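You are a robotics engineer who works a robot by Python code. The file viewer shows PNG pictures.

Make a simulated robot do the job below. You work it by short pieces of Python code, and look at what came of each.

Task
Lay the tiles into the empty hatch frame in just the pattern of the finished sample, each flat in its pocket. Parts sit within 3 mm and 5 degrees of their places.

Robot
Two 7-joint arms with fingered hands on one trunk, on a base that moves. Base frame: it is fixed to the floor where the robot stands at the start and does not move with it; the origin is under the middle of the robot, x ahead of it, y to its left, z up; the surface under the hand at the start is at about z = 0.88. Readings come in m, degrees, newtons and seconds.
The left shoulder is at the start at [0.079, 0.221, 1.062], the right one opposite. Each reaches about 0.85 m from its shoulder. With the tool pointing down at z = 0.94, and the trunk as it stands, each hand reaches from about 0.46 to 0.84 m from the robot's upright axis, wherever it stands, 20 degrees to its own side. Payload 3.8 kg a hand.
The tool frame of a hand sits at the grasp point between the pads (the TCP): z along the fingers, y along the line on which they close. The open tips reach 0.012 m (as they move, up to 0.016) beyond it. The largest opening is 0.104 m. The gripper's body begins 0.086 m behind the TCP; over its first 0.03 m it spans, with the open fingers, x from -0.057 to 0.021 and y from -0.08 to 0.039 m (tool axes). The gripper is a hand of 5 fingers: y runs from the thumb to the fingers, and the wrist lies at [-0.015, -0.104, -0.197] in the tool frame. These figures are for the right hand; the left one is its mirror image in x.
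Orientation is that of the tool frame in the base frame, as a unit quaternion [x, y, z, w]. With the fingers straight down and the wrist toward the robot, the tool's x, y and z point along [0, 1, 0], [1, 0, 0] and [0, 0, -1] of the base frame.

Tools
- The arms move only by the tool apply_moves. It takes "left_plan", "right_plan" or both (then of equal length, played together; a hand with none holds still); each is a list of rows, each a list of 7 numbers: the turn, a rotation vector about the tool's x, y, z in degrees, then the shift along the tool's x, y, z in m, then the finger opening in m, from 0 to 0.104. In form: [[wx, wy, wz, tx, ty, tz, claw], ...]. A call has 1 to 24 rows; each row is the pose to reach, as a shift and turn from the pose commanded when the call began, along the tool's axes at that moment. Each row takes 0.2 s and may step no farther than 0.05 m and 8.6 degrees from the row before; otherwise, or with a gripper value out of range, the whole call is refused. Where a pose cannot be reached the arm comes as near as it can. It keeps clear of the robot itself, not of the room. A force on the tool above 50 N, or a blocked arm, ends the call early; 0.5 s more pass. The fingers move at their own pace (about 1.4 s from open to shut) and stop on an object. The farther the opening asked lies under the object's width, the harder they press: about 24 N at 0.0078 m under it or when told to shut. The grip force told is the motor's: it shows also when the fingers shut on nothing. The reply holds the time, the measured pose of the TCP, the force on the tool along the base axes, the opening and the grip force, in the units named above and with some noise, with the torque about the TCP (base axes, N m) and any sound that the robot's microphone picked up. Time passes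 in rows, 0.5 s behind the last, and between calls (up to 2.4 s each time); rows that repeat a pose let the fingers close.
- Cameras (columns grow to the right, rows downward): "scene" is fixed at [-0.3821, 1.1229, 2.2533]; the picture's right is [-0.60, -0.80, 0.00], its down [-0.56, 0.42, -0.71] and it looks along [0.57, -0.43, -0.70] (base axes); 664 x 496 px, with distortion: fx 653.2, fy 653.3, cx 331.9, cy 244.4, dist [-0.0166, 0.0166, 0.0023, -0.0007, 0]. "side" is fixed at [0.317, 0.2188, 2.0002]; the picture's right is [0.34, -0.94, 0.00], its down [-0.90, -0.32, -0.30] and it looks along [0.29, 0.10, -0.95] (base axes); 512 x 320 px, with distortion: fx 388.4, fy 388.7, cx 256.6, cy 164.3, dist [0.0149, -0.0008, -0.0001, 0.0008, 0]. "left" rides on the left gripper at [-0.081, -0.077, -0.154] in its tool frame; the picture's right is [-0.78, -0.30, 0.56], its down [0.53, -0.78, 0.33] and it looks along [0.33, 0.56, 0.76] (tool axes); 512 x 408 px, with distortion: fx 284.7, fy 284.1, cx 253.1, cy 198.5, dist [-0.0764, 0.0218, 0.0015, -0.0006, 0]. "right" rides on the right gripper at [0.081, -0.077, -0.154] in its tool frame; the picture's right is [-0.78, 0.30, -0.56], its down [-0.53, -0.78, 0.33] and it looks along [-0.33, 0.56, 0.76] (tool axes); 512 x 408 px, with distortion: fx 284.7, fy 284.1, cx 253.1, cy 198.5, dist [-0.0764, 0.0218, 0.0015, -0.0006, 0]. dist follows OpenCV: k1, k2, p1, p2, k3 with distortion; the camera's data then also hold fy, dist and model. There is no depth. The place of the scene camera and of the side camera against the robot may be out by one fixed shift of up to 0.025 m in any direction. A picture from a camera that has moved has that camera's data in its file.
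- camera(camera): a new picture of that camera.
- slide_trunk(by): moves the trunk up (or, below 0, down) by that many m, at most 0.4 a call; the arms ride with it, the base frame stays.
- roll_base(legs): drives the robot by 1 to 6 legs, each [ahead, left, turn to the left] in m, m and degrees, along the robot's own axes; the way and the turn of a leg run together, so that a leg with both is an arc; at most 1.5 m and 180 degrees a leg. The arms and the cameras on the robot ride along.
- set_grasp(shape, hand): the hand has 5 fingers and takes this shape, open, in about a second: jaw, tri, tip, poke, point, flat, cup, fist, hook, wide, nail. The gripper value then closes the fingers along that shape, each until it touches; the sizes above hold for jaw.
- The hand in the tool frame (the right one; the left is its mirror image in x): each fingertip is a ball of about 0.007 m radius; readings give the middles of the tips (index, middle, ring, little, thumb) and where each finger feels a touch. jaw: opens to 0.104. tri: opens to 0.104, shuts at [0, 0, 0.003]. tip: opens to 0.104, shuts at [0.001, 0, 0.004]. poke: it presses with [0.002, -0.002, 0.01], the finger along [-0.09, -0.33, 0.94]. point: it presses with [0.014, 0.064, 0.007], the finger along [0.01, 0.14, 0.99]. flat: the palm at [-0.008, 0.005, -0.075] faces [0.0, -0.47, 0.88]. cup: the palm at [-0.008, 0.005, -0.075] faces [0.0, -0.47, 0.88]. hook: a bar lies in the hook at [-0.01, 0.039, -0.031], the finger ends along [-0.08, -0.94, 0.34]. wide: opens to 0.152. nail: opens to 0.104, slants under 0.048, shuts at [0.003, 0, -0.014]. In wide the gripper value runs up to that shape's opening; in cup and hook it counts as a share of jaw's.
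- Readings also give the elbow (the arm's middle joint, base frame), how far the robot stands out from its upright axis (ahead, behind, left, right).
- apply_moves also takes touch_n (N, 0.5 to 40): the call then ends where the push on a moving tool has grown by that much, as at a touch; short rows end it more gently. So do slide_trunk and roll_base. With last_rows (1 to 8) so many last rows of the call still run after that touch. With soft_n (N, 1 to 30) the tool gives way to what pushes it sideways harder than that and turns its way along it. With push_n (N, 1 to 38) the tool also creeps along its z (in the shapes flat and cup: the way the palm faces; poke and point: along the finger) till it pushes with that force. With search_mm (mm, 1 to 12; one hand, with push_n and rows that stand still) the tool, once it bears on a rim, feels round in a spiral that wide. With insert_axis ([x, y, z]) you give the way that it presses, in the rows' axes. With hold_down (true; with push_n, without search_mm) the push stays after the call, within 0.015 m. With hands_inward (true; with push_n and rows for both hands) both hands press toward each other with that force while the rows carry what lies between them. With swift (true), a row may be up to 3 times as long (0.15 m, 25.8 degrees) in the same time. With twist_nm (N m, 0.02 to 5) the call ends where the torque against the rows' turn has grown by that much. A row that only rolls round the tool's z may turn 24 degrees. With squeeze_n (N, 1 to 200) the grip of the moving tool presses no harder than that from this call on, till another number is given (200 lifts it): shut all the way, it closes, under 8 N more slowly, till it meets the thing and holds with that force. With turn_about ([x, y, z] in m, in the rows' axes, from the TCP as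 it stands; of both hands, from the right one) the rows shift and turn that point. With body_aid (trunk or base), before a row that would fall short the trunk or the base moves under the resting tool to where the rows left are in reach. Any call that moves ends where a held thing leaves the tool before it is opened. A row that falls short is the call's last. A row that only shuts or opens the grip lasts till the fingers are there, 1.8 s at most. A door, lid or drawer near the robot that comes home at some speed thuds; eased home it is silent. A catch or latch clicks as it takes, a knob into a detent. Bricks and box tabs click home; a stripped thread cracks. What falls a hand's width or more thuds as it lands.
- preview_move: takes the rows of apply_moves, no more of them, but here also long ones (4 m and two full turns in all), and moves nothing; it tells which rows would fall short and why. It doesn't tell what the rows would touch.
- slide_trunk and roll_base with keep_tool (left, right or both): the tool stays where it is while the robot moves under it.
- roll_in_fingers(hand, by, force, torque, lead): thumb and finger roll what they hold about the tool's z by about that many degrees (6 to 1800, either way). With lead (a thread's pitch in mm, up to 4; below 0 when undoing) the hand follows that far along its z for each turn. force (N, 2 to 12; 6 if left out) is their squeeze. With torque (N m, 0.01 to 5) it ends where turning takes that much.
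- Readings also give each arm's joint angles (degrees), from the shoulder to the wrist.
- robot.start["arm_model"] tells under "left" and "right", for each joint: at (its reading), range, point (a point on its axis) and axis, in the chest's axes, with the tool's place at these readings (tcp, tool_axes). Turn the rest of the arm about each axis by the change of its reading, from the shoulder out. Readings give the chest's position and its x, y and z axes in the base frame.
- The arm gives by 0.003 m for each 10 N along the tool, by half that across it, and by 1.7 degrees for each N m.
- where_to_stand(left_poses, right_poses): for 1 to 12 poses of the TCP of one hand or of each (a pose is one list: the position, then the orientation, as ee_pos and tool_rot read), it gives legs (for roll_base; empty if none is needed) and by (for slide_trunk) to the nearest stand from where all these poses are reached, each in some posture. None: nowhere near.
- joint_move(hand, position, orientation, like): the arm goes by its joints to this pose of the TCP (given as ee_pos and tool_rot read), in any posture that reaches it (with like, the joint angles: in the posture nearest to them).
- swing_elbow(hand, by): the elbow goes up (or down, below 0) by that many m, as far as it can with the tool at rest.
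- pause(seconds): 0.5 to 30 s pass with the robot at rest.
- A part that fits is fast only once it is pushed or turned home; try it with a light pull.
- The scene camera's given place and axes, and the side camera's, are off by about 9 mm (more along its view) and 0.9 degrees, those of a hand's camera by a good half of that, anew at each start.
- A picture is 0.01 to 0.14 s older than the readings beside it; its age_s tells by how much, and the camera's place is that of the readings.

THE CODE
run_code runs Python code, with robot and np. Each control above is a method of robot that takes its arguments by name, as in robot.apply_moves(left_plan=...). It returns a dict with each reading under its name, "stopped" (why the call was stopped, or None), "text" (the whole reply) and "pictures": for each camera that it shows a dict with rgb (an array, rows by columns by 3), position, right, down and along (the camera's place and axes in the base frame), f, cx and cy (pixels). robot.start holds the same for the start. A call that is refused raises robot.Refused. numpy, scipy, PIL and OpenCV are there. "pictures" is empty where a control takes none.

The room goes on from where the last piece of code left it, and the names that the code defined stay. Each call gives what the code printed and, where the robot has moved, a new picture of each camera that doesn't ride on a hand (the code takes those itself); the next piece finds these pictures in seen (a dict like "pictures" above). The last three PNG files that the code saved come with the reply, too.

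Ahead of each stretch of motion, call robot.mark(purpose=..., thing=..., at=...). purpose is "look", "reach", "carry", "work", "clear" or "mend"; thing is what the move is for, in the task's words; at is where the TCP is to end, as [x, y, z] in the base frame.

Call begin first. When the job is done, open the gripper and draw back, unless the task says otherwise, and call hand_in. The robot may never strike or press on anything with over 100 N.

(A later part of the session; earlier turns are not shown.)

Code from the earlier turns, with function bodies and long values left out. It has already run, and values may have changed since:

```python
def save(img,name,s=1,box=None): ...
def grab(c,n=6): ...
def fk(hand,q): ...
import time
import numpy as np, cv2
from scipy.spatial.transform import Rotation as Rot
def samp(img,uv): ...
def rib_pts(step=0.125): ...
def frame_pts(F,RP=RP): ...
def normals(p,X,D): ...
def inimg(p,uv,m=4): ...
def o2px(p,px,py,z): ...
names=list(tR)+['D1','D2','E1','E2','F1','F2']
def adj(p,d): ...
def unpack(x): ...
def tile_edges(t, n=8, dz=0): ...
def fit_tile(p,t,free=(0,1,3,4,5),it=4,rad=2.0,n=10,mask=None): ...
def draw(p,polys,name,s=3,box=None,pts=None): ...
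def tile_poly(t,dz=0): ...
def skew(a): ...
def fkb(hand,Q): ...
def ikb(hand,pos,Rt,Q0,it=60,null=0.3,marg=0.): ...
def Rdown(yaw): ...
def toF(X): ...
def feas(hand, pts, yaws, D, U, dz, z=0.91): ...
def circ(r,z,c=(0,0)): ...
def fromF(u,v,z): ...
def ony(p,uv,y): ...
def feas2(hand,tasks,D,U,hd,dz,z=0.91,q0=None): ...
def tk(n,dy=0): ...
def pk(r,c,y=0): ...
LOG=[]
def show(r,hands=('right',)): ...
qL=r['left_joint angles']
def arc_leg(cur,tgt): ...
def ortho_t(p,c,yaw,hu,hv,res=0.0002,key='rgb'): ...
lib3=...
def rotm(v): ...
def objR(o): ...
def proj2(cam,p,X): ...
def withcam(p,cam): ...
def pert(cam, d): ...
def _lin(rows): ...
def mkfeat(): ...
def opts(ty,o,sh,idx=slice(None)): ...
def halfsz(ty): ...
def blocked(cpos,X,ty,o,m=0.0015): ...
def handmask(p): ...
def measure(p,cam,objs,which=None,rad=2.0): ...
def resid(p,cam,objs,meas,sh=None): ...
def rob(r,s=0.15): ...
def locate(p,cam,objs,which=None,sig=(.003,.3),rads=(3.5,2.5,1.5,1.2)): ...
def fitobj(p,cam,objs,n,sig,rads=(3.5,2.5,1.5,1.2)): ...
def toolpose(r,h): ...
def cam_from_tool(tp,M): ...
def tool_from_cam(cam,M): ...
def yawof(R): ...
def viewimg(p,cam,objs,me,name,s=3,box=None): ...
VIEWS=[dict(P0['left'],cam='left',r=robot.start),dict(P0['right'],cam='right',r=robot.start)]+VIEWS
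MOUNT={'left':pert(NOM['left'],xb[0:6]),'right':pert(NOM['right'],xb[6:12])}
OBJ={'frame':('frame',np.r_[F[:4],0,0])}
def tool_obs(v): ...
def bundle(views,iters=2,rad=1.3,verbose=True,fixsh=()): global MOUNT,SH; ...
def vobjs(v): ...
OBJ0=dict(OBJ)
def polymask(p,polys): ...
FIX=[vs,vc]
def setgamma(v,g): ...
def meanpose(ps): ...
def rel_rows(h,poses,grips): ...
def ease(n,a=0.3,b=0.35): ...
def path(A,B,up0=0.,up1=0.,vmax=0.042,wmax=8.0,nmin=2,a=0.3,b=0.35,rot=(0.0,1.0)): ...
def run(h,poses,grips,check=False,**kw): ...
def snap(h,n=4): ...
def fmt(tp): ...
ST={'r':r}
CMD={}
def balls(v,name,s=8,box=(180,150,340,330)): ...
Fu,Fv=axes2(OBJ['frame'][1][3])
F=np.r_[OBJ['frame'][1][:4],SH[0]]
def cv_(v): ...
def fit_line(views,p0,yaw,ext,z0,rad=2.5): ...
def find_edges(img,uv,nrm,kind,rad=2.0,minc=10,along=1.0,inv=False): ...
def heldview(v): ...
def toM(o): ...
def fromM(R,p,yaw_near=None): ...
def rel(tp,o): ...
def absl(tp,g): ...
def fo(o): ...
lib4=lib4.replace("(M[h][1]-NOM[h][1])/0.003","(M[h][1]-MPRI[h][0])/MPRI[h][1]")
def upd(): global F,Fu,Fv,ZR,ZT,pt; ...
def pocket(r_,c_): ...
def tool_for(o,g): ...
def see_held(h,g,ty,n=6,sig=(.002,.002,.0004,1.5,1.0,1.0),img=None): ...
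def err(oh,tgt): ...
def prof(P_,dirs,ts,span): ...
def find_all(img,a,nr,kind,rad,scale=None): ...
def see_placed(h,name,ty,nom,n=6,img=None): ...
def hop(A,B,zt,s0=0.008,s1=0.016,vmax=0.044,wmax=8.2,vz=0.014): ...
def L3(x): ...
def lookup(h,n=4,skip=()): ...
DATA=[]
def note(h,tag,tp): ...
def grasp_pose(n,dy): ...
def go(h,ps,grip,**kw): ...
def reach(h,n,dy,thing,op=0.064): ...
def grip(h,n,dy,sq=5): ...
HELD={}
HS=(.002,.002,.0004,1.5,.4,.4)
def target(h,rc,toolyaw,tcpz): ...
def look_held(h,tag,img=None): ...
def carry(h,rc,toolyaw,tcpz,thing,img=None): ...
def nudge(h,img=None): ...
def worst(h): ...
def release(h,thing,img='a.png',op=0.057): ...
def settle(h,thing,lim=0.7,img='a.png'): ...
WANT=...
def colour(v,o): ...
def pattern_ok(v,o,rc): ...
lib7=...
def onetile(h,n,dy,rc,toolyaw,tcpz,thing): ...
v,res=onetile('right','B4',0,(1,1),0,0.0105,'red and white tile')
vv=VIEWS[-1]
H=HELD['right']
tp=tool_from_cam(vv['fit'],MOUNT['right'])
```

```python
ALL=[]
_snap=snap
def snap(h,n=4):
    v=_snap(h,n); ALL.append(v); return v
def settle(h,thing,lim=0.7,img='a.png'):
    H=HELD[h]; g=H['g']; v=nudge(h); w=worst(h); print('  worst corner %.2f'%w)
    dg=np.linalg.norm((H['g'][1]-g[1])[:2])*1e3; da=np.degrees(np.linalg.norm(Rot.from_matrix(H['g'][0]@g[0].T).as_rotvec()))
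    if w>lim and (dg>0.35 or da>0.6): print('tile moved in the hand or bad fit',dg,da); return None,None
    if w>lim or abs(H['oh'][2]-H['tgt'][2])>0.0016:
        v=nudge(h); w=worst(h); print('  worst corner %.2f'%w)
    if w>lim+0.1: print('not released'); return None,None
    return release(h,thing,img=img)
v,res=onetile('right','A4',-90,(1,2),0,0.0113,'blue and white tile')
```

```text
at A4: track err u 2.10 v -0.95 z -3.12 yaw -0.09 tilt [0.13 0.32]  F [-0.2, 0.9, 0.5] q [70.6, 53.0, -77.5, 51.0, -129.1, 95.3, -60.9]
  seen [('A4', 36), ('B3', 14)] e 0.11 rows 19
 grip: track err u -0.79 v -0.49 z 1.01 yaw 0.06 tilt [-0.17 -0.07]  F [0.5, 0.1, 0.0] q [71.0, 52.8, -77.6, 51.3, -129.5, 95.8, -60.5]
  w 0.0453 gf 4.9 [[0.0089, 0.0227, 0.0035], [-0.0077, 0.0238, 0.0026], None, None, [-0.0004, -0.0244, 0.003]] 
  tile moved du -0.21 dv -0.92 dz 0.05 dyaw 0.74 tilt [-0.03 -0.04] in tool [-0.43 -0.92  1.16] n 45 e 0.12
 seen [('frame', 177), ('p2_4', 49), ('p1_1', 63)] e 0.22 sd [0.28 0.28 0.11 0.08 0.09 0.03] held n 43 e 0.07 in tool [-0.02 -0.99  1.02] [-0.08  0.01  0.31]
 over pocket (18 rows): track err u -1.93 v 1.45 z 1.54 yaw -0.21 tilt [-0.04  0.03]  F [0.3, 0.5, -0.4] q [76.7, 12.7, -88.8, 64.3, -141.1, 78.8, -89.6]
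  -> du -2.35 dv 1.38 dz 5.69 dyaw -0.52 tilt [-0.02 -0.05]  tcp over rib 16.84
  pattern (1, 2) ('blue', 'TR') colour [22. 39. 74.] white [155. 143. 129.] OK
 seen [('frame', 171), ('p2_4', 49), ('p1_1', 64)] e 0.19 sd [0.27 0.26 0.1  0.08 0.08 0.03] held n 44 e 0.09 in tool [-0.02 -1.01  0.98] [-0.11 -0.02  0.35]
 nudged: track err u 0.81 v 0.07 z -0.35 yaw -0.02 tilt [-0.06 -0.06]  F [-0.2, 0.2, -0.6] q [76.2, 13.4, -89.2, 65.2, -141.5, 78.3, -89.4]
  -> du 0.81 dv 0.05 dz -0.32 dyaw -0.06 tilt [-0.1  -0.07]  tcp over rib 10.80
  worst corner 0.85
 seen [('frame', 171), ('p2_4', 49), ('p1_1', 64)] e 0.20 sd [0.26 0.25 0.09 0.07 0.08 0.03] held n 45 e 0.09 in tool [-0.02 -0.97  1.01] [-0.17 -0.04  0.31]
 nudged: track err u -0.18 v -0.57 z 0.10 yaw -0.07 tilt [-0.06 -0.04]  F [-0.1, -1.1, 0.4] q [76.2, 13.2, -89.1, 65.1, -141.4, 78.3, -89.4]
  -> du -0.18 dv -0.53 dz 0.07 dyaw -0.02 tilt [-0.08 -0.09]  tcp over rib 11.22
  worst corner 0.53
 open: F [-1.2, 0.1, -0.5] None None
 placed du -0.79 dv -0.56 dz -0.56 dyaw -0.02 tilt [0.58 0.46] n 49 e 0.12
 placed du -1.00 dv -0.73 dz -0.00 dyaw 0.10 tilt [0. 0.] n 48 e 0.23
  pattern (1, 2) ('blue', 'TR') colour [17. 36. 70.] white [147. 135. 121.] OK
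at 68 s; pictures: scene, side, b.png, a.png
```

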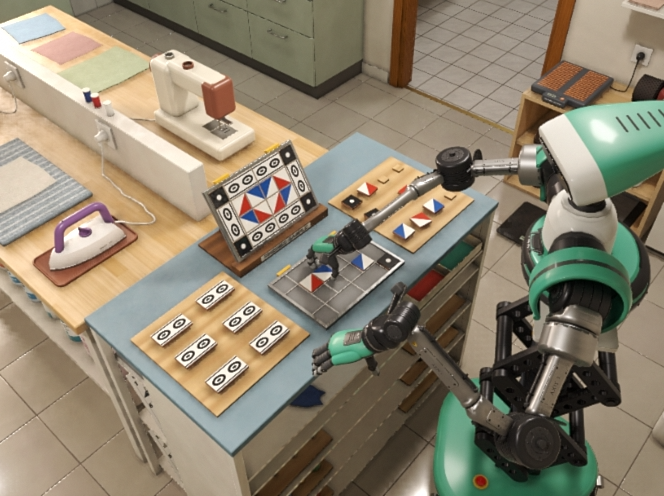

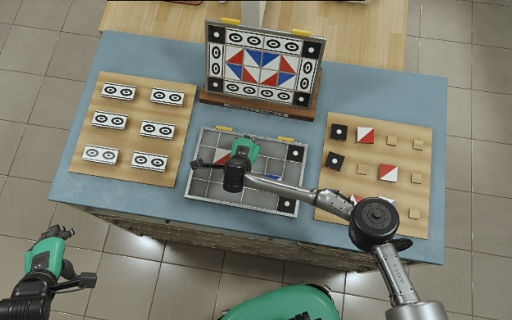

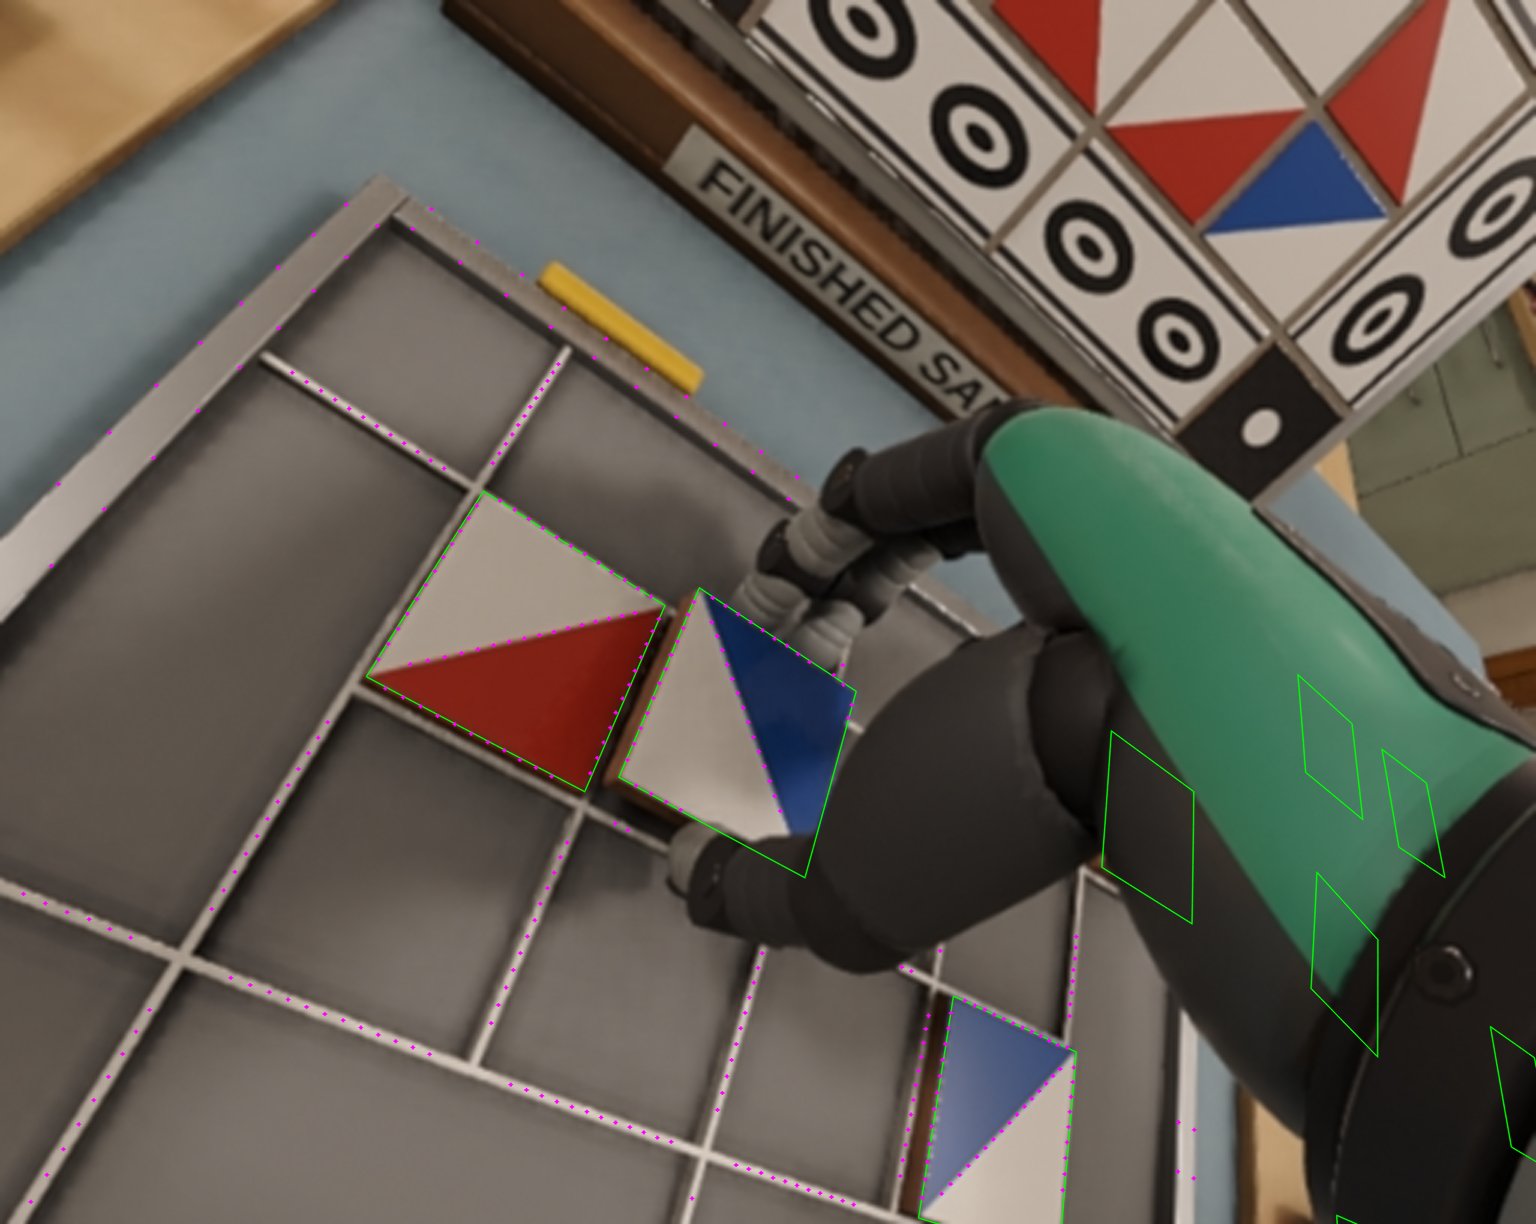

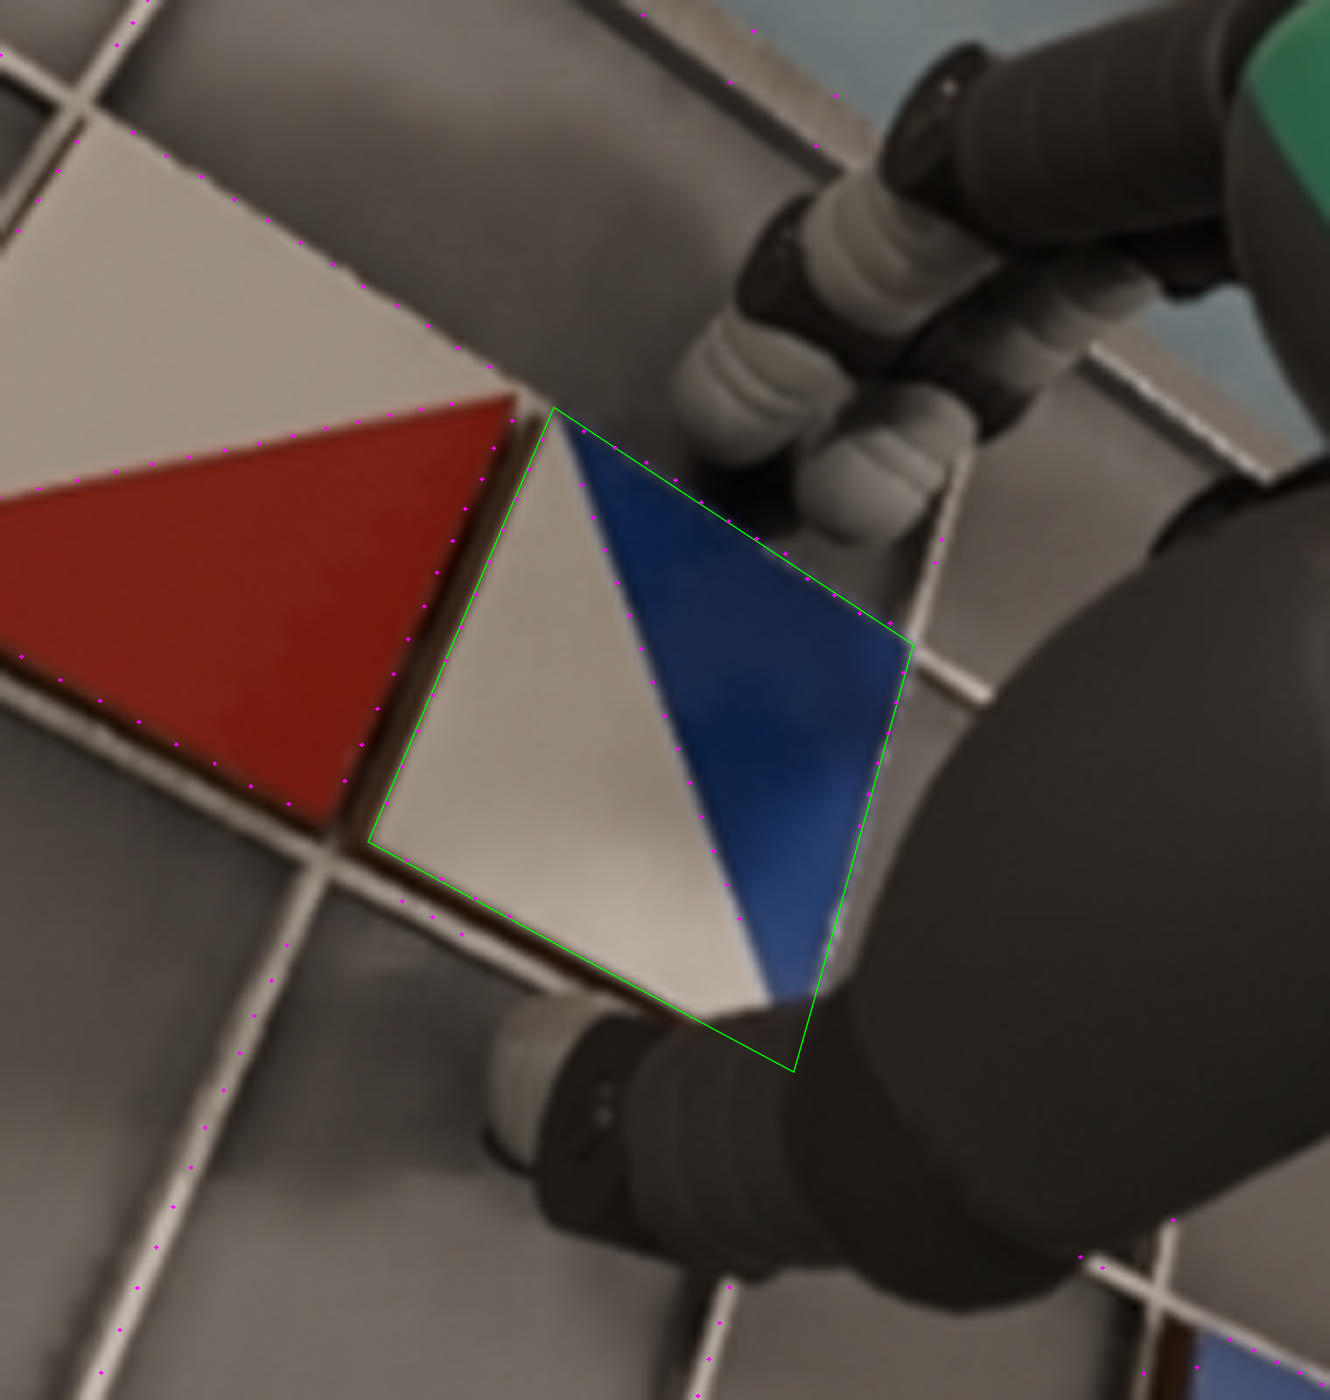

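```python
def fkpose(r,h):
    p_,R_,_,_=fk(h,r[h+'_joint angles']); cR_=np.array(r['chest axes']).T; return cR_@R_,np.array(r['chest position'])+cR_@p_
def uvz(d): return np.round([d@Fu*1e3,d@Fv*1e3,d[2]*1e3],1)
for h_,tag,c,tp,rr in DATA:
    a=fkpose(rr,h_); b=toolpose(rr,h_)
    print('%-24s'%tag,np.round(toF(tp[1]),3),round(yawof(tp[0])-F[3]),'vis-fk',uvz(tp[1]-a[1]),'vis-read',uvz(tp[1]-b[1]),'vis-cmd',uvz(tp[1]-c[1]),np.round(np.degrees(Rot.from_matrix(tp[0]@a[0].T).as_rotvec()),2))
```

```text
at C4                    [ 0.491 -0.034] 1 vis-fk [1.1 0.1 0.3] vis-read [-0.6  0.4 -0.1] vis-cmd [-0.3 -0.1  1.5] [-0.13  0.07 -0.02]
grip                     [ 0.49  -0.034] 1 vis-fk [ 0.6  0.3 -0.3] vis-read [-1.5  1.6  0.5] vis-cmd [-0.7  0.2  0.3] [-0.07  0.01  0.05]
over pocket (15 rows)    [ 0.131 -0.076] 0 vis-fk [0.1 1.1 0.7] vis-read [-1.   2.5  0.4] vis-cmd [ 0.8  0.8 -0.3] [-0.13  0.11  0.03]
nudged                   [ 0.13  -0.076] 1 vis-fk [0.6 1.4 0.3] vis-read [0.1 0.8 0.3] vis-cmd [ 0.1 -0.1  0.5] [-0.15  0.1  -0.02]
at A3                    [0.403 0.168] -42 vis-fk [1.2 1.8 0.7] vis-read [0.1 0.3 0.2] vis-cmd [ 1.1 -0.2  0.2] [ 0.13  0.11 -0.1 ]
grip                     [0.403 0.168] -42 vis-fk [0.1 1.7 0.9] vis-read [0.1 0.2 0.2] vis-cmd [-0.   0.   0.4] [ 0.19  0.12 -0.03]
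over pocket (15 rows)    [ 0.078 -0.024] -1 vis-fk [-0.2  3.  -0. ] vis-read [ 0.4  1.6 -0.2] vis-cmd [-0.9 -0.2 -2.6] [-0.16  0.03 -0.04]
nudged                   [ 0.079 -0.024] 0 vis-fk [-0.5  2.9  0.2] vis-read [-0.4  1.5  1.1] vis-cmd [ 0.3 -0.1  0.4] [-0.09  0.01 -0.11]
at B4                    [0.484 0.067] 22 vis-fk [-1.6 -1.1 -0.1] vis-read [-1.  -1.1  0.2] vis-cmd [ 0.8 -2.2 -1.3] [-0.1   0.05 -0.05]
grip                     [0.483 0.069] 22 vis-fk [-1.6 -0.6  0.6] vis-read [-0.5 -0.2  0.5] vis-cmd [-0.8 -0.5 -0.4] [-0.22 -0.15  0.04]
over pocket (19 rows)    [-0.078  0.027] 0 vis-fk [ 0.2  1.7 -0.1] vis-read [0.  1.7 1.4] vis-cmd [ 0.7 -0.5  1.9] [-0.15 -0.2   0.09]
nudged                   [-0.079  0.028] -1 vis-fk [ 0.1  1.5 -0.2] vis-read [-0.7  1.9  0.4] vis-cmd [0.3 0.5 0.1] [-0.15 -0.2   0.1 ]
nudged                   [-0.078  0.028] 0 vis-fk [ 0.3  1.4 -0.3] vis-read [-0.7  1.4  0.7] vis-cmd [0.5 0.6 0.1] [-0.18 -0.2   0.09]
nudged                   [-0.08   0.027] 0 vis-fk [ 0.3  1.2 -0.5] vis-read [0.2 2.  0.2] vis-cmd [-0.2 -0.5 -0.2] [-0.25 -0.2   0.09]
at A4                    [0.49  0.174] -90 vis-fk [ 1.9  1.2 -0.3] vis-read [ 1.9  0.4 -0.5] vis-cmd [ 2.1 -1.  -3.1] [-0.15  0.03 -0.12]
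grip                     [0.488 0.174] -90 vis-fk [1.9 0.4 0.3] vis-read [ 0.6  0.3 -0.4] vis-cmd [-0.8 -0.5  1. ] [-0.17  0.04  0.02]
over pocket (18 rows)    [-0.028  0.028] -1 vis-fk [-0.7  1.6  0.8] vis-read [-0.8  1.4  1.3] vis-cmd [-1.9  1.4  1.5] [-0.16  0.1   0.03]
nudged                   [-0.025  0.027] 0 vis-fk [-0.9  1.4  0.8] vis-read [-0.6  1.7  1.7] vis-cmd [ 0.8  0.1 -0.4] [-0.13  0.15  0.02]
nudged                   [-0.026  0.026] 0 vis-fk [-0.2  2.1  0.8] vis-read [0.3 2.7 0.8] vis-cmd [-0.2 -0.6  0.1] [-0.2   0.04 -0.04]
at 68 s; pictures: none, as the robot has not moved
```

```python
src=lib3[lib3.index('def measure('):lib3.index('def resid(')].replace("kind[idx],rad)","kind[idx],rad,scale[idx])")
src=src.replace("        idx=np.nonzero(ok)[0]\n","""        if n.startswith('p'):
            # outline edges seen against the bright rib just behind them are not used
            loc=FE[ty][0]@SH; hs=halfsz(ty); edge=(np.abs(loc[:,0])>hs[0]-.0012)|(np.abs(loc[:,1])>hs[1]-.0012)
            outw=side*np.sign(((X-o[:3])*side).sum(1))[:,None]; rayd=X-cam[1]; sl=(rayd*outw).sum(1)/-rayd[:,2]
            nb=np.zeros(len(X),bool); Y=X+outw*0.009
            for n2,(t2,o2) in objs.items():
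                if n2!=n and n2.startswith('p'):
                    q=(Y-o2[:3])@objR(o2); nb|=(np.abs(q[:,:2])<halfsz(t2)).all(1)
            ok&=~(edge&(sl>-0.08)&(sl<0.95)&~nb)
        idx=np.nonzero(ok)[0]
"""); exec(src); MEAS_SRC=src
lib4=lib4.replace("x[iF+4]+(x[iF+5] if ty=='l' else 0)","(x[iF+5] if n.startswith('p') else x[iF+4])").replace("r.append([(ob['D1'][1][2]-ob['A1'][1][2])/0.0002]); ","r.append([x[iF+5]/0.005]); "); exec(lib4)
def adopt():
    pl=[n for n in OBJ if n.startswith('p')]
    zp=np.mean([OBJ0[n][1][2] for n in pl if n in OBJ0]) if any(n in OBJ0 for n in pl) else ZR+0.0055
    for n in pl:
        if n not in OBJ0:
            o=OBJ[n][1].copy(); o[2]=zp; OBJ[n]=OBJ0[n]=(OBJ[n][0],o)
    for v in VIEWS:
        for n in list(v.get('others',{})):
            if n in OBJ0: del v['others'][n]; v['static'].append(n)
def report():
    for n in OBJ:
        if n.startswith('p'):
            rc=(0,5) if n=='p05' else tuple(float(a) for a in n[1:].split('_'))
            o=OBJ[n][1]; nom=np.r_[pocket(*rc)[:2],ZR,F[3]+90*np.round((o[3]-F[3])/90),0,0]; print(n,err(o,nom))
def rebundle(views,**kw):
    h0={h:(CMD[h],MOUNT[h]) for h in CMD}; f0=toM(OBJ['frame'][1])
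    bundle(views,**kw); upd(); report()
VIEWS.append(ALL[-1]); ALL[-1]['static']=[k for k in OBJ if k in OBJ0]; ALL[-1]['others']={k:OBJ[k] for k in OBJ if k not in OBJ0}
adopt(); t0=time.time(); rebundle(VIEWS+FIX,fixsh=('wid',)); print(time.time()-t0)
CMD['right']=tool_from_cam(VIEWS[-1]['fit'],MOUNT['right']); print(fmt(CMD['right']),fmt(fkpose(ST['r'],'right')))
```

```text
cost 1386.5 {'pitch': (51.96, 0.04), 's': (47.67, 0.04), 'dot': (6.85, 0.02), 'len': (99.71, 0.13), 'wid': (48.0, 0.0), 'stripe': (19.6, 0.04), 'ru': (25.08, 0.05), 'ra': (19.11, 0.06), 'rb': (12.7, 0.05), 'rimi': (-0.51, 0.06), 'rimo': (7.62, 0.06), 'rimz': (1.67, 0.1)}
frame [0.6115 0.3452 0.8934 9.5401] [0.0004 0.0004 0.0005 0.0413] ztop 0.9050826738906401
left [-0.0797 -0.0789 -0.1563] [0.0007 0.0006 0.0006 0.0507 0.0535 0.053 ] [ 0.2723 -0.3391 -0.1692]
right [ 0.0777 -0.0814 -0.1536] [0.0004 0.0003 0.0004 0.0316 0.028  0.0363] [ 0.0982 -0.0414  0.0783]
[0.079, 0.128, 0.08, 0.133, 0.101, 0.073, 0.148, 0.159, 0.163, 0.107, 0.132, 0.104, 0.165, 0.099, 0.174, 0.109, 0.072, 0.108, 0.097, 0.121, 0.118]
p05 du 0.96 dv -0.60 dz 4.96 dyaw 1.73 tilt [0. 0.]
p3_5 du 0.90 dv 0.32 dz 4.96 dyaw 0.50 tilt [0. 0.]
p2_4 du 0.31 dv -0.33 dz 4.96 dyaw 1.05 tilt [0. 0.]
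p1_1 du -1.02 dv -0.97 dz 4.96 dyaw -0.17 tilt [0. 0.]
p1_2 du -0.71 dv -0.48 dz 4.96 dyaw 0.03 tilt [0. 0.]
37.24670147895813
[633.06 374.98 904.32] yaw 9.08 tilt [0.23 0.17] [632.28 374.32 904.07] yaw 9.05 tilt [0.11 0.29]
at 68 s; pictures: none, as the robot has not moved
```

```python
for k,vv in enumerate(VIEWS):
    if 'p05' in vv['static']:
        me=measure(vv,vv['fit'],vobjs(vv),['p05'],2.0)
        if me and len(me[0][1])>15:
            o2,meh,cvh,eh=fitobj(vv,vv['fit'],vobjs(vv),'p05',(.002,.002,1e-6,2,1e-4,1e-4)); print(k,len(me[0][1]),err(o2,np.r_[pocket(0,5),F[3],0,0]),eh)
            c=proj2(vv['fit'],vv,o2[None,:3])[0].astype(int)
            viewimg(vv,vv['fit'],{'p05':OBJ['p05']},me,'a.png',12,(max(0,c[0]-45),max(0,c[1]-45),c[0]+45,c[1]+45))
r=ST['r']; qR=r['right_joint angles']
pairs2=[('A2',0,(1,4),-90),('C1',0,(1,3),0),('C2',0,(2,3),-90),('C3',-90,(2,1),0),('B3',-90,(2,2),0),('A1',0,(0,0),0),('B1',0,(3,0),0)]
def tk(n,dy=0): return (*toF(OBJ0[n][1]),OBJ0[n][1][3]-F[3]+dy)
tR_=[x for n,a,rc,b in pairs2 for x in (tk(n,a),pk(*rc,b))]
tL_=[tk(n) for n in names[12:]]+[pk(0,1.5),pk(0,3.5),pk(3,1.5),pk(3,3.5),pk(1.5,0,-90),pk(1.5,5,-90)]
out=[]
for hd in (-5,0,5,10,15):
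    for U in (0.0,0.02,0.04,0.06,0.08):
        for D in (0.49,0.505,0.52):
            m=np.minimum(*[feas2('right',tR_,D,U,hd,0,z=z,q0=qR)[0] for z in (0.903,0.93)]); ml=np.minimum(*[feas2('left',tL_,D,U,hd,0,z=z,q0=qL)[0] for z in (0.903,0.93)])
            out.append((round(min(m.min(),ml.min()),1),hd,U,D,m.round().astype(int),ml.round().astype(int)))
out.sort(key=lambda a:-a[0])
for o_ in out[:12]: print(o_)
```

```text
11 52 du 0.89 dv -0.42 dz 4.96 dyaw 3.04 tilt [-0.  0.] 0.27122454180007427
(np.float64(12.4), 0, 0.02, 0.49, array([12, 16, 19, 26, 19, 15, 16, 29, 22, 26, 35, 13, 26, 20]), array([51, 35, 45, 51, 24, 38, 35, 31, 17, 16, 33, 29]))
(np.float64(12.0), 5, 0.0, 0.49, array([12, 17, 16, 24, 17, 17, 15, 27, 22, 24, 36, 25, 26, 29]), array([43, 26, 44, 50, 27, 39, 36, 23, 21, 18, 33, 20]))
(np.float64(9.7), 5, 0.02, 0.49, array([16, 17, 16, 25, 16, 17, 14, 28, 21, 25, 38, 21, 25, 25]), array([44, 10, 45, 51, 28, 42, 37, 26, 21, 18, 32, 23]))
(np.float64(8.2), 0, 0.04, 0.49, array([17, 15, 18, 27, 18, 14, 16, 26, 21, 27, 38,  8, 26, 17]), array([52, 27, 46, 51, 25, 41, 35, 34, 16, 16, 32, 32]))
(np.float64(7.7), 0, 0.02, 0.505, array([ 8, 15, 21, 27, 20, 15, 17, 29, 23, 27, 32, 11, 28, 21]), array([49, 20, 45, 51, 27, 41, 36, 30, 20, 17, 33, 27]))
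(np.float64(7.6), 0, 0.0, 0.49, array([ 8, 17, 20, 25, 20, 17, 16, 28, 23, 25, 32, 18, 27, 24]), array([50, 41, 44, 50, 23, 35, 34, 29, 19, 15, 34, 26]))
(np.float64(5.0), -5, 0.02, 0.49, array([ 7, 14, 21, 27, 20, 12, 18, 24, 23, 27, 31,  5, 28, 16]), array([50, 46, 43, 51, 20, 35, 33, 31, 14, 14, 34, 36]))
(np.float64(2.8), 0, 0.0, 0.505, array([ 3, 16, 22, 26, 22, 16, 17, 28, 24, 26, 29, 16, 28, 24]), array([48, 30, 44, 50, 26, 38, 36, 27, 21, 17, 33, 24]))
(np.float64(1.7), -5, 0.0, 0.49, array([ 2, 16, 22, 27, 22, 15, 18, 28, 24, 26, 28, 10, 29, 19]), array([50, 50, 42, 51, 19, 32, 32, 31, 15, 13, 34, 33]))
(np.float64(0.8), -5, 0.02, 0.505, array([ 1, 14, 23, 28, 22, 11, 18, 24, 24, 27, 27,  2, 29, 16]), array([52, 37, 45, 51, 23, 38, 34, 33, 16, 15, 33, 34]))
(np.float64(-1.4), 0, 0.06, 0.49, array([20, 14, 18, 28, 17, 11, 16, 22, 21, 28, 40,  2, 26, 13]), array([53, -1, 47, 51, 27, 44, 36, 34, 14, 17, 31, 35]))
(np.float64(-1.5), -5, 0.04, 0.49, array([11, 13, 20, 28, 19,  9, 17, 21, 22, 28, 34, -2, 28, 12]), array([51, 40, 44, 51, 22, 38, 34, 31, 12, 15, 33, 38]))
at 68 s; pictures: a.png
```

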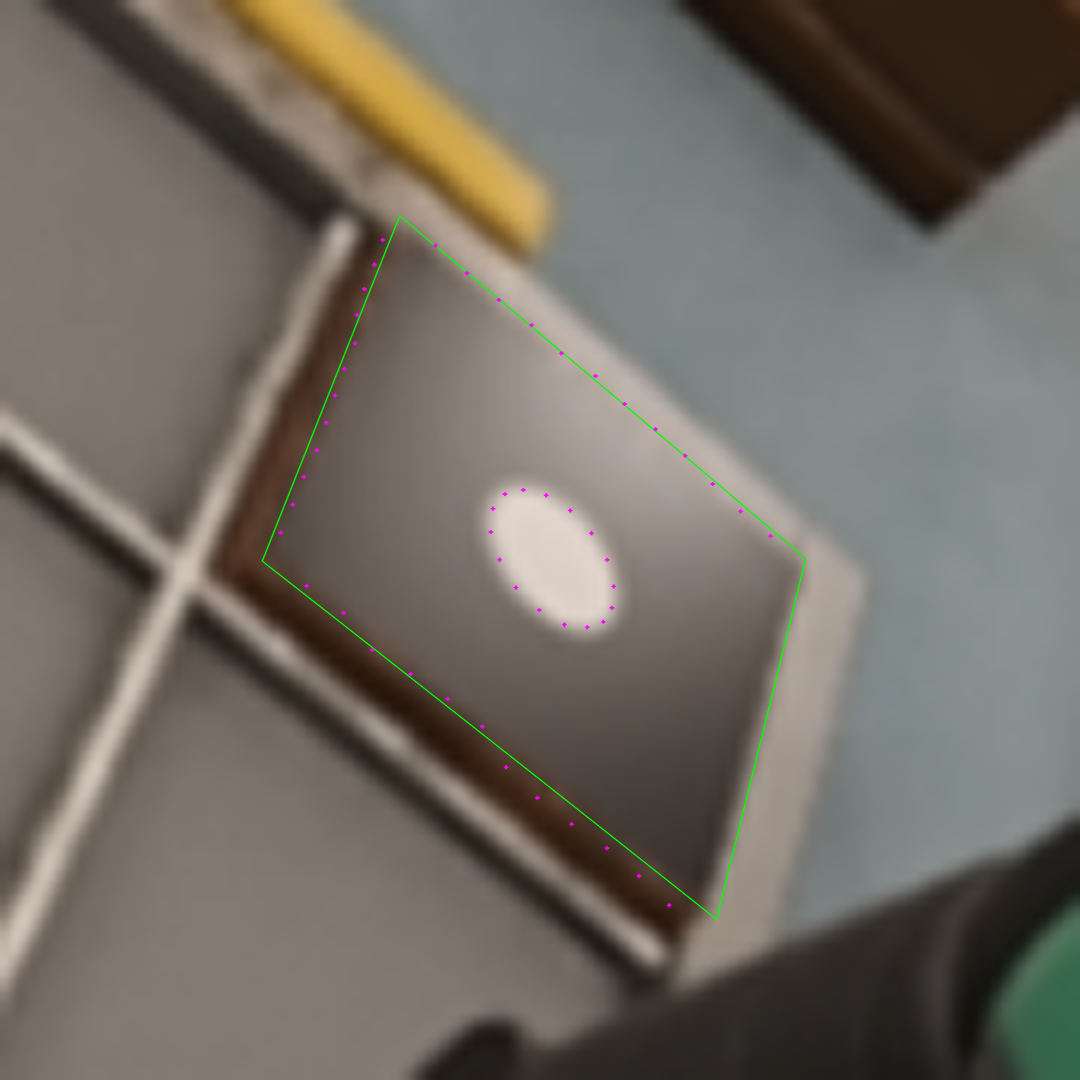

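```python
o=OBJ['p05'][1].copy(); o[:2]=(pocket(0,5)+0.0008*Fu-0.0006*Fv)[:2]; o[3]=F[3]+0.3; OBJ['p05']=OBJ0['p05']=('k',o)
sd=grab('side',4); sd.update(position=FIX[0]['fit'][1]); sd['right'],sd['down'],sd['along']=FIX[0]['fit'][0]
bx=np.array(ST['r']['robot x, y, heading']); Rb=Rot.from_euler('z',bx[2],degrees=True).as_matrix()
def rb(a,l,z): return Rb@[a,l,z]+[bx[0],bx[1],0]
draw(sd,[[rb(.27,.3,z),rb(.27,-.3,z)] for z in (0.1,0.25)]+[[fromF(-.6,-.165,0.02),fromF(.6,-.165,0.02)]],'a.png',6,(170,220,400,320))
m=np.minimum(*[feas2('right',tR_[1:],0.5,0.0,3,0,z=z,q0=qR)[0] for z in (0.903,0.93)]); ml=np.minimum(*[feas2('left',tL_,0.5,0.0,3,0,z=z,q0=qL)[0] for z in (0.903,0.93)]); print(m.round(),ml.round())
h='right'
v=reach(h,'A2',0,'red and white tile')
v=grip(h,'A2',0)
```

```text
[17. 20. 25. 20. 17. 16. 28. 23. 25. 33. 21. 27. 27.] [44. 24. 44. 50. 28. 40. 37. 24. 21. 18. 33. 21.]
 at A2: track err u 0.25 v 0.88 z -2.28 yaw 0.26 tilt [0.33 0.48]  F [0.1, 0.4, -0.5] q [71.4, 66.3, -85.0, 83.1, -127.8, 49.2, -123.4]
  seen [('A1', 64), ('A2', 38), ('B1', 31)] e 0.22 rows 15
 grip: track err u -1.34 v 0.07 z 0.81 yaw -0.21 tilt [-0.28 -0.23]  F [-0.7, -0.6, 0.7] q [71.6, 66.3, -85.1, 84.0, -129.3, 50.3, -122.0]
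  w 0.0440 gf 4.9 [[0.0092, 0.0232, 0.0042], [-0.0094, 0.0234, 0.0049], None, None, [-0.0002, -0.0238, 0.0027]] 
  tile moved du 0.08 dv 0.56 dz -0.00 dyaw -0.02 tilt [0. 0.] in tool [-1.46 -1.15  1.01] n 44 e 0.13
at 73 s; pictures: scene, side, a.png
```

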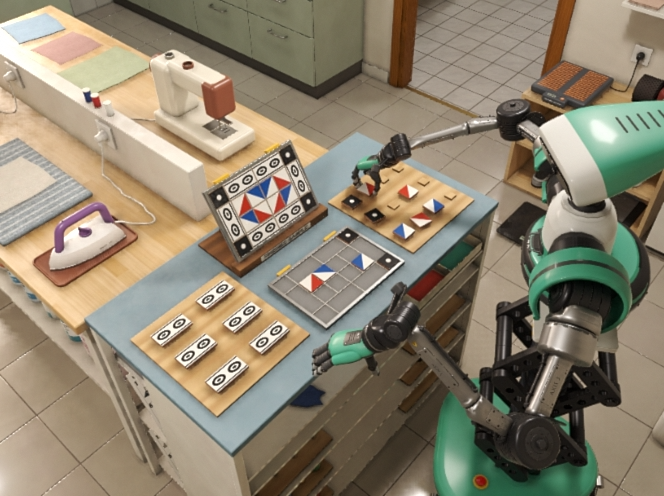

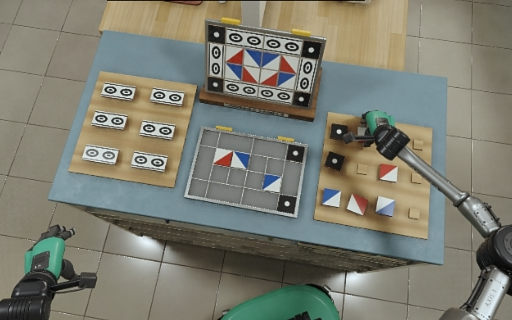

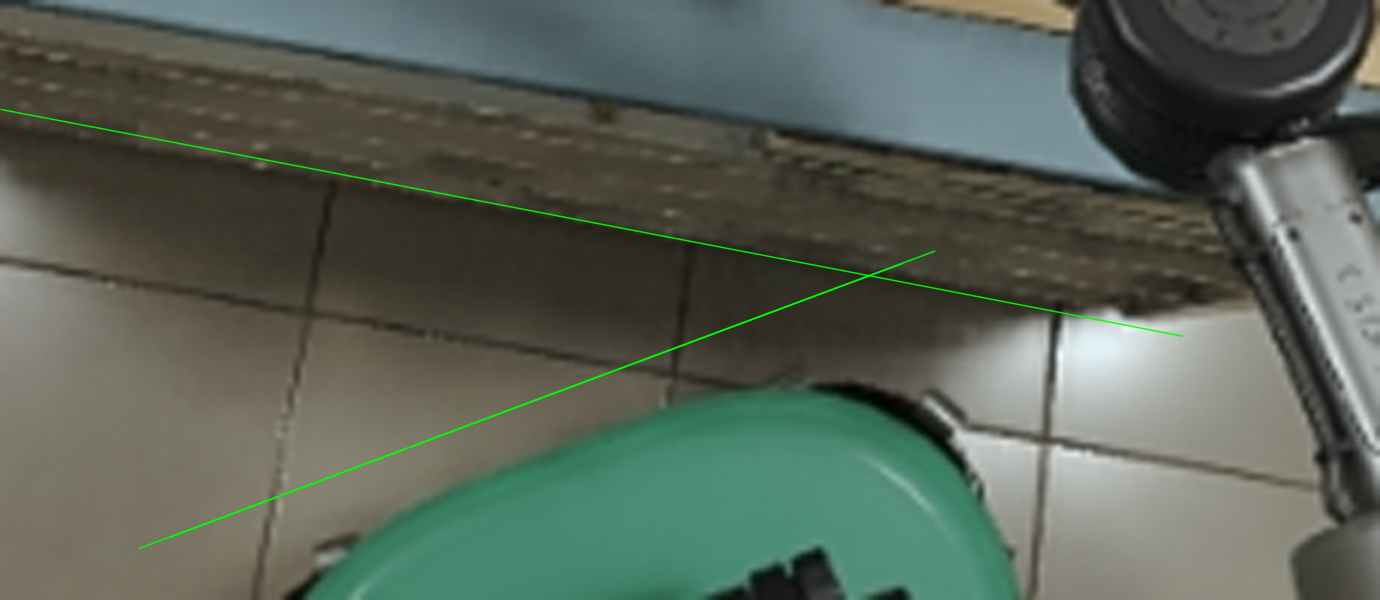

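```python
H=HELD[h]; tgt=target(h,(1,4),-90,0.0113); B=tool_for(tgt,H['g'])
robot.mark(purpose='carry',thing='red and white tile',at=L3(B[1]))
W=(Rdown(F[3]-50),np.r_[B[1][:2]+0.015*Fu[:2],0.945])
ps=hop(CMD[h],W,0.952,s0=0.01,s1=0.0)
for R,p in ps: print(p,round(yawof(R),1))
r=go(h,ps,0.0); show(r)
tg=fromF(0.0,-0.497,0); leg=arc_leg(np.array(r['robot x, y, heading']),[tg[0],tg[1],F[3]+3]); print(tg,leg)
r=robot.roll_base(legs=[leg],keep_tool='right'); LOG.append(r); ST['r']=r; print(r['text'])
H['tgt']=tgt; H['rc']=(1,4)
v=look_held(h,'after roll',img='a.png')
```

```text
[0.8347 0.0525 0.9103] 15.2
[0.8344 0.0527 0.9219] 15.2
[0.8271 0.061  0.9337] 12.9
[0.8082 0.0825 0.9413] 7.1
[0.7856 0.108  0.9456] 0.1
[0.7622 0.1345 0.9483] -7.1
[0.7384 0.1615 0.95  ] -14.5
[0.7145 0.1886 0.951 ] -21.8
[0.6905 0.2157 0.9513] -29.2
[0.6678 0.2415 0.9504] -36.2
[0.655  0.256  0.9475] -40.2
[0.6542 0.2569 0.945 ] -40.5
t 75.6 stop=None
 right pos [0.6533 0.2561 0.9441] yaw -40.20 tilt [-0.25  0.26] F [0.2, -0.8, -0.5] w 0.0439 gf 5.4 q [82.2, 21.3, -91.4, 72.0, -125.8, 106.0, -50.8]
[0.1214 0.2628 0.    ] [0.11060285153701463, 0.2152698047151606, -27.159862636477136]
t: 81.4
left_ee_pos: [0.4947, 0.731, 1.0987]
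left_tool_rot: [0.628, 0.778, 0.0, -0.001]
left_force: [0.3, 1.1, 0.0]
left_wrist_torque: [0.01, -0.02, 0.02]
left_grip_width: 0.1038
left_grip_force: 0.1
left_shape: jaw
left_fingertips: [[-0.0061, 0.0574, 0.0028], [0.0109, 0.0592, 0.0042], [0.0282, 0.0601, 0.0001], [0.0429, 0.0568, -0.0182], [0.0005, -0.0593, 0.0022]]
left_joint angles: [20.6, 58.6, 7.3, 116.5, 57.2, -91.0, 18.7]
left_elbow: [0.1155, 0.7488, 1.1137]
right_ee_pos: [0.6529, 0.2557, 0.9443]
right_tool_rot: [0.909, 0.417, -0.001, 0.0]
right_force: [0.6, 0.1, 0.2]
right_wrist_torque: [-0.03, 0.02, 0.02]
right_grip_width: 0.0424
right_grip_force: 5.4
right_shape: tri
right_fingertips: [[0.0092, 0.0284, 0.0044], [-0.0098, 0.028, 0.0041], [-0.0254, -0.0052, -0.0644], [-0.0374, -0.0051, -0.069], [0.0002, -0.0316, 0.0044]]
right_touch: [[0.0089, 0.0238, 0.004], [-0.0089, 0.022, 0.0041], -, -, [-0.0002, -0.0258, 0.0027]]
right_joint angles: [83.8, 28.7, -95.8, 94.8, -130.6, 99.7, -59.9]
right_elbow: [0.4783, -0.0013, 1.201]
trunk travel left (down, up): [-0.32, 0.137]
robot x, y, heading: [0.1231, 0.266, 12.1]
stands out: [0.565, 0.384, 0.548, 0.401]
chest position: [0.106, 0.2627, 1.2487]
chest axes: [[0.976, 0.2116, -0.0512], [-0.2119, 0.9773, -0.0003], [0.05, 0.0111, 0.9987]]
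 seen [('frame', 174), ('A1', 64), ('B1', 8), ('p05', 28), ('p3_5', 39), ('p2_4', 27), ('p1_2', 13)] e 0.14 sd [0.28 0.13 0.07 0.03 0.06 0.03] held n 44 e 0.10 in tool [-1.22 -1.69  1.35] [0.26 0.09 0.48]
 after roll: track err u 1.58 v -0.58 z -0.07 yaw -0.21 tilt [-0.18  0.27]  F [0.6, 0.1, 0.2] q [83.8, 28.7, -95.8, 94.8, -130.6, 99.7, -59.9]
  -> du 17.22 dv -1.15 dz 39.86 dyaw 39.49 tilt [-0.5   0.11]  tcp over rib 51.48
at 81 s; pictures: scene, side, a.png
```

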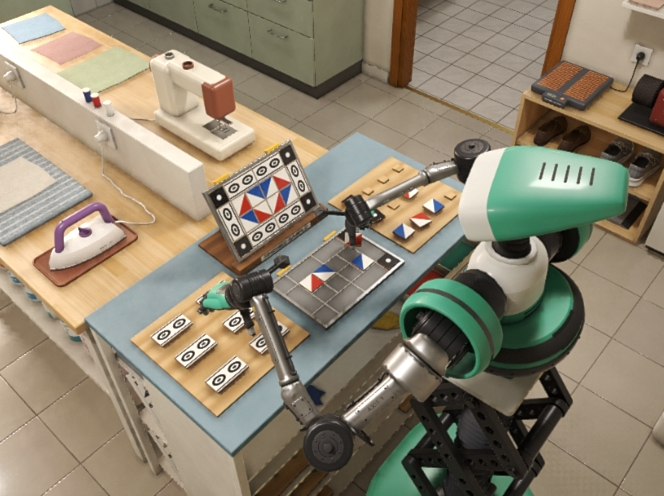

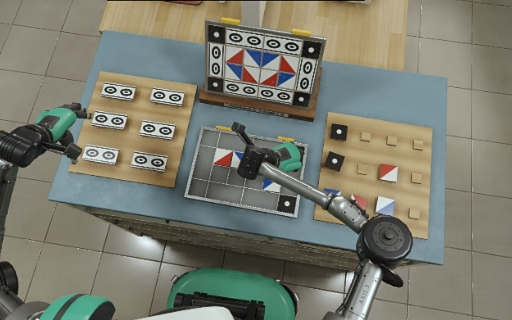

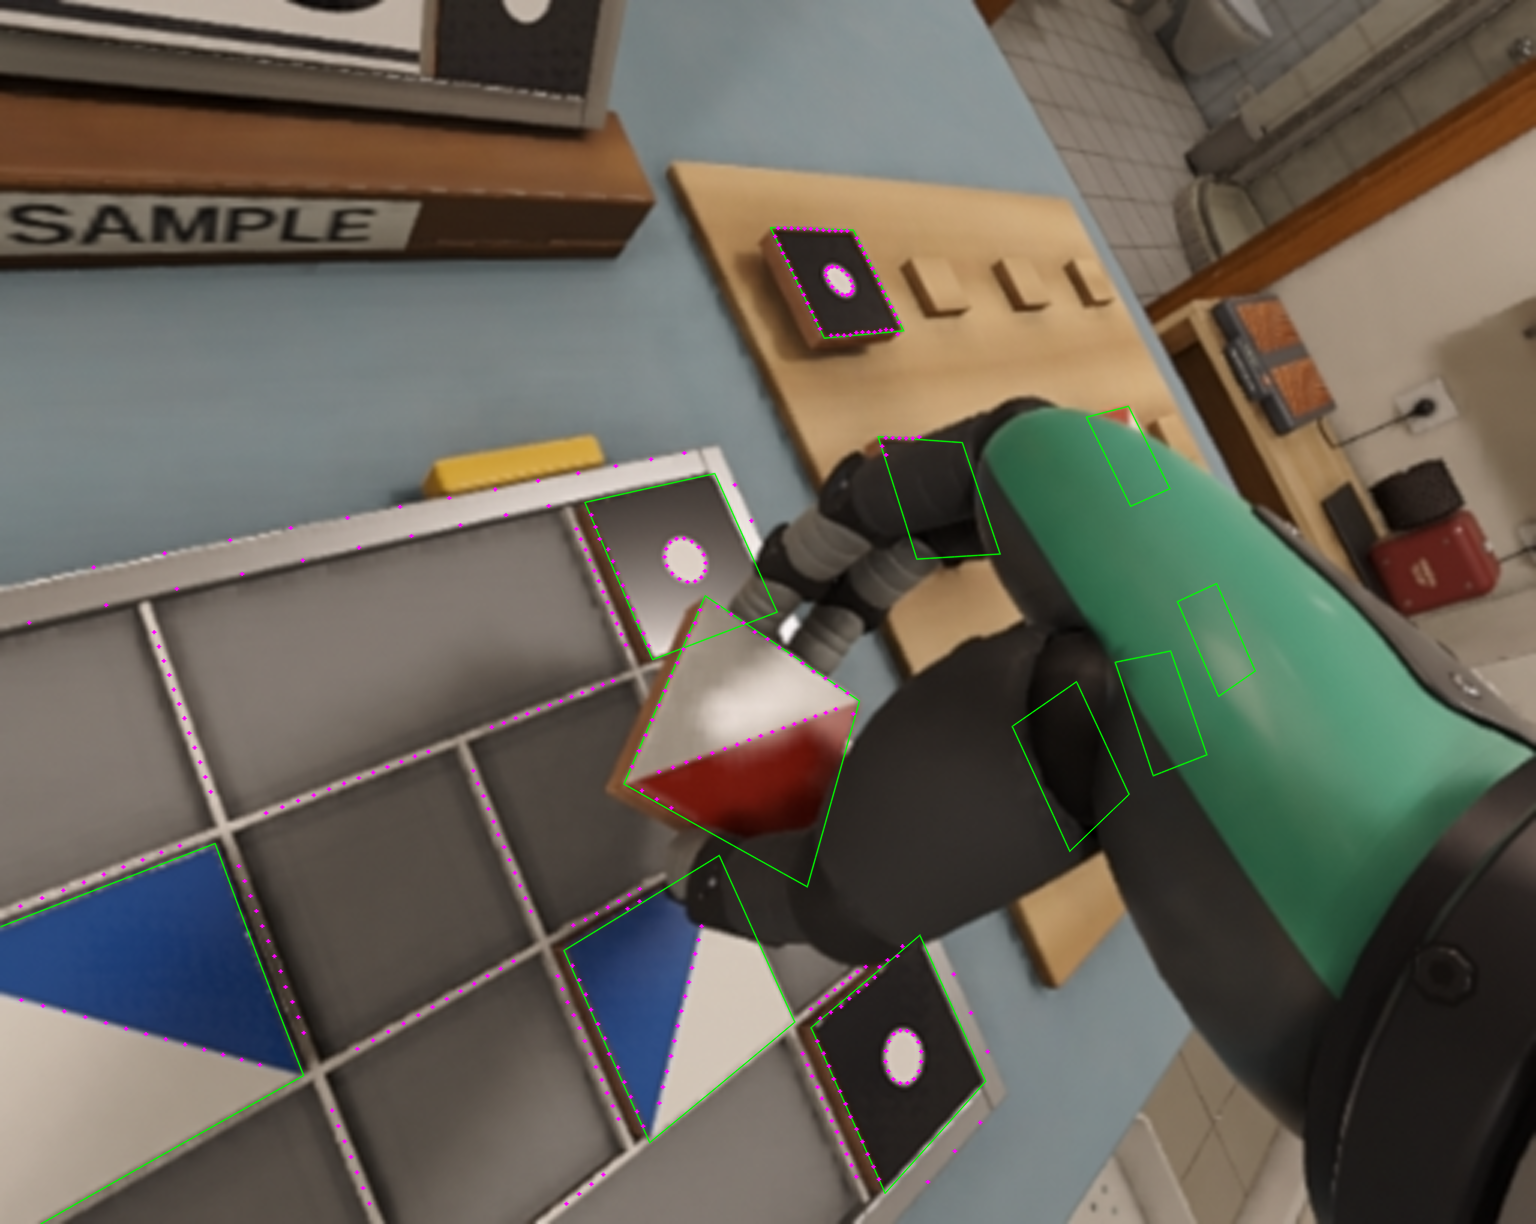

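```python
VIEWS.append(v)
H['tgt']=tgt=target(h,(1,4),-90,0.0113); B=tool_for(tgt,H['g']); z=np.array([0,0,1.])
ps=path(CMD[h],(B[0],B[1]+z*0.021),a=0.25,b=0.1)+[(B[0],B[1]+z*0.011),(B[0],B[1]+z*0.0055),(B[0],B[1]+z*0.004)]
go(h,ps,0.0); v=look_held(h,'over pocket',img='b.png'); VIEWS.append(v)
assert pattern_ok(v,H['oh'],(1,4))
v,res=settle(h,'red and white tile')
if v is not None: pattern_ok(v,res[0],(1,4))
```

```text
seen [('frame', 152), ('A1', 17), ('B1', 64), ('B3', 44), ('C1', 24), ('C2', 64), ('C3', 62), ('p05', 40), ('p2_4', 6), ('p1_2', 5)] e 0.21 sd [0.11 0.12 0.07 0.02 0.03 0.02] held n 41 e 0.10 in tool [-1.83 -1.2   1.19] [ 0.09 -0.15 -0.7 ]
 over pocket: track err u 0.72 v -0.03 z -0.07 yaw 0.09 tilt [ 0.1  -0.04]  F [0.2, 0.1, 0.0] q [85.4, 11.1, -103.8, 67.2, -109.5, 105.6, -30.4]
  -> du 1.21 dv -0.64 dz 4.09 dyaw 1.28 tilt [ 0.08 -0.2 ]  tcp over rib 15.23
  pattern (1, 4) ('red', 'BL') colour [91. 19. 11.] white [106.  94.  78.] OK
 seen [('frame', 153), ('A1', 14), ('B1', 64), ('B3', 36), ('C1', 30), ('C2', 64), ('C3', 62), ('p05', 40), ('p2_4', 4), ('p1_2', 5)] e 0.22 sd [0.11 0.12 0.07 0.03 0.03 0.02] held n 42 e 0.09 in tool [-1.84 -1.18  1.24] [ 0.14 -0.11 -0.72]
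 nudged: track err u -0.63 v -0.09 z 0.12 yaw 0.00 tilt [-0.13  0.22]  F [0.0, 0.3, -0.3] q [84.9, 10.1, -103.7, 65.4, -109.2, 105.6, -29.9]
  -> du -0.62 dv -0.11 dz 0.07 dyaw 0.02 tilt [ 0.04 -0.19]  tcp over rib 11.26
  worst corner 0.62
 open: F [-0.1, -0.4, 0.3] None None
 placed du -0.85 dv 0.83 dz -0.14 dyaw -0.07 tilt [0.75 0.25] n 34 e 0.11
 placed du -0.86 dv 0.84 dz -0.00 dyaw -0.15 tilt [0. 0.] n 34 e 0.10
  pattern (1, 4) ('red', 'BL') colour [112.  25.  15.] white [106.  93.  76.] OK
at 86 s; pictures: scene, side, b.png, a.png
```

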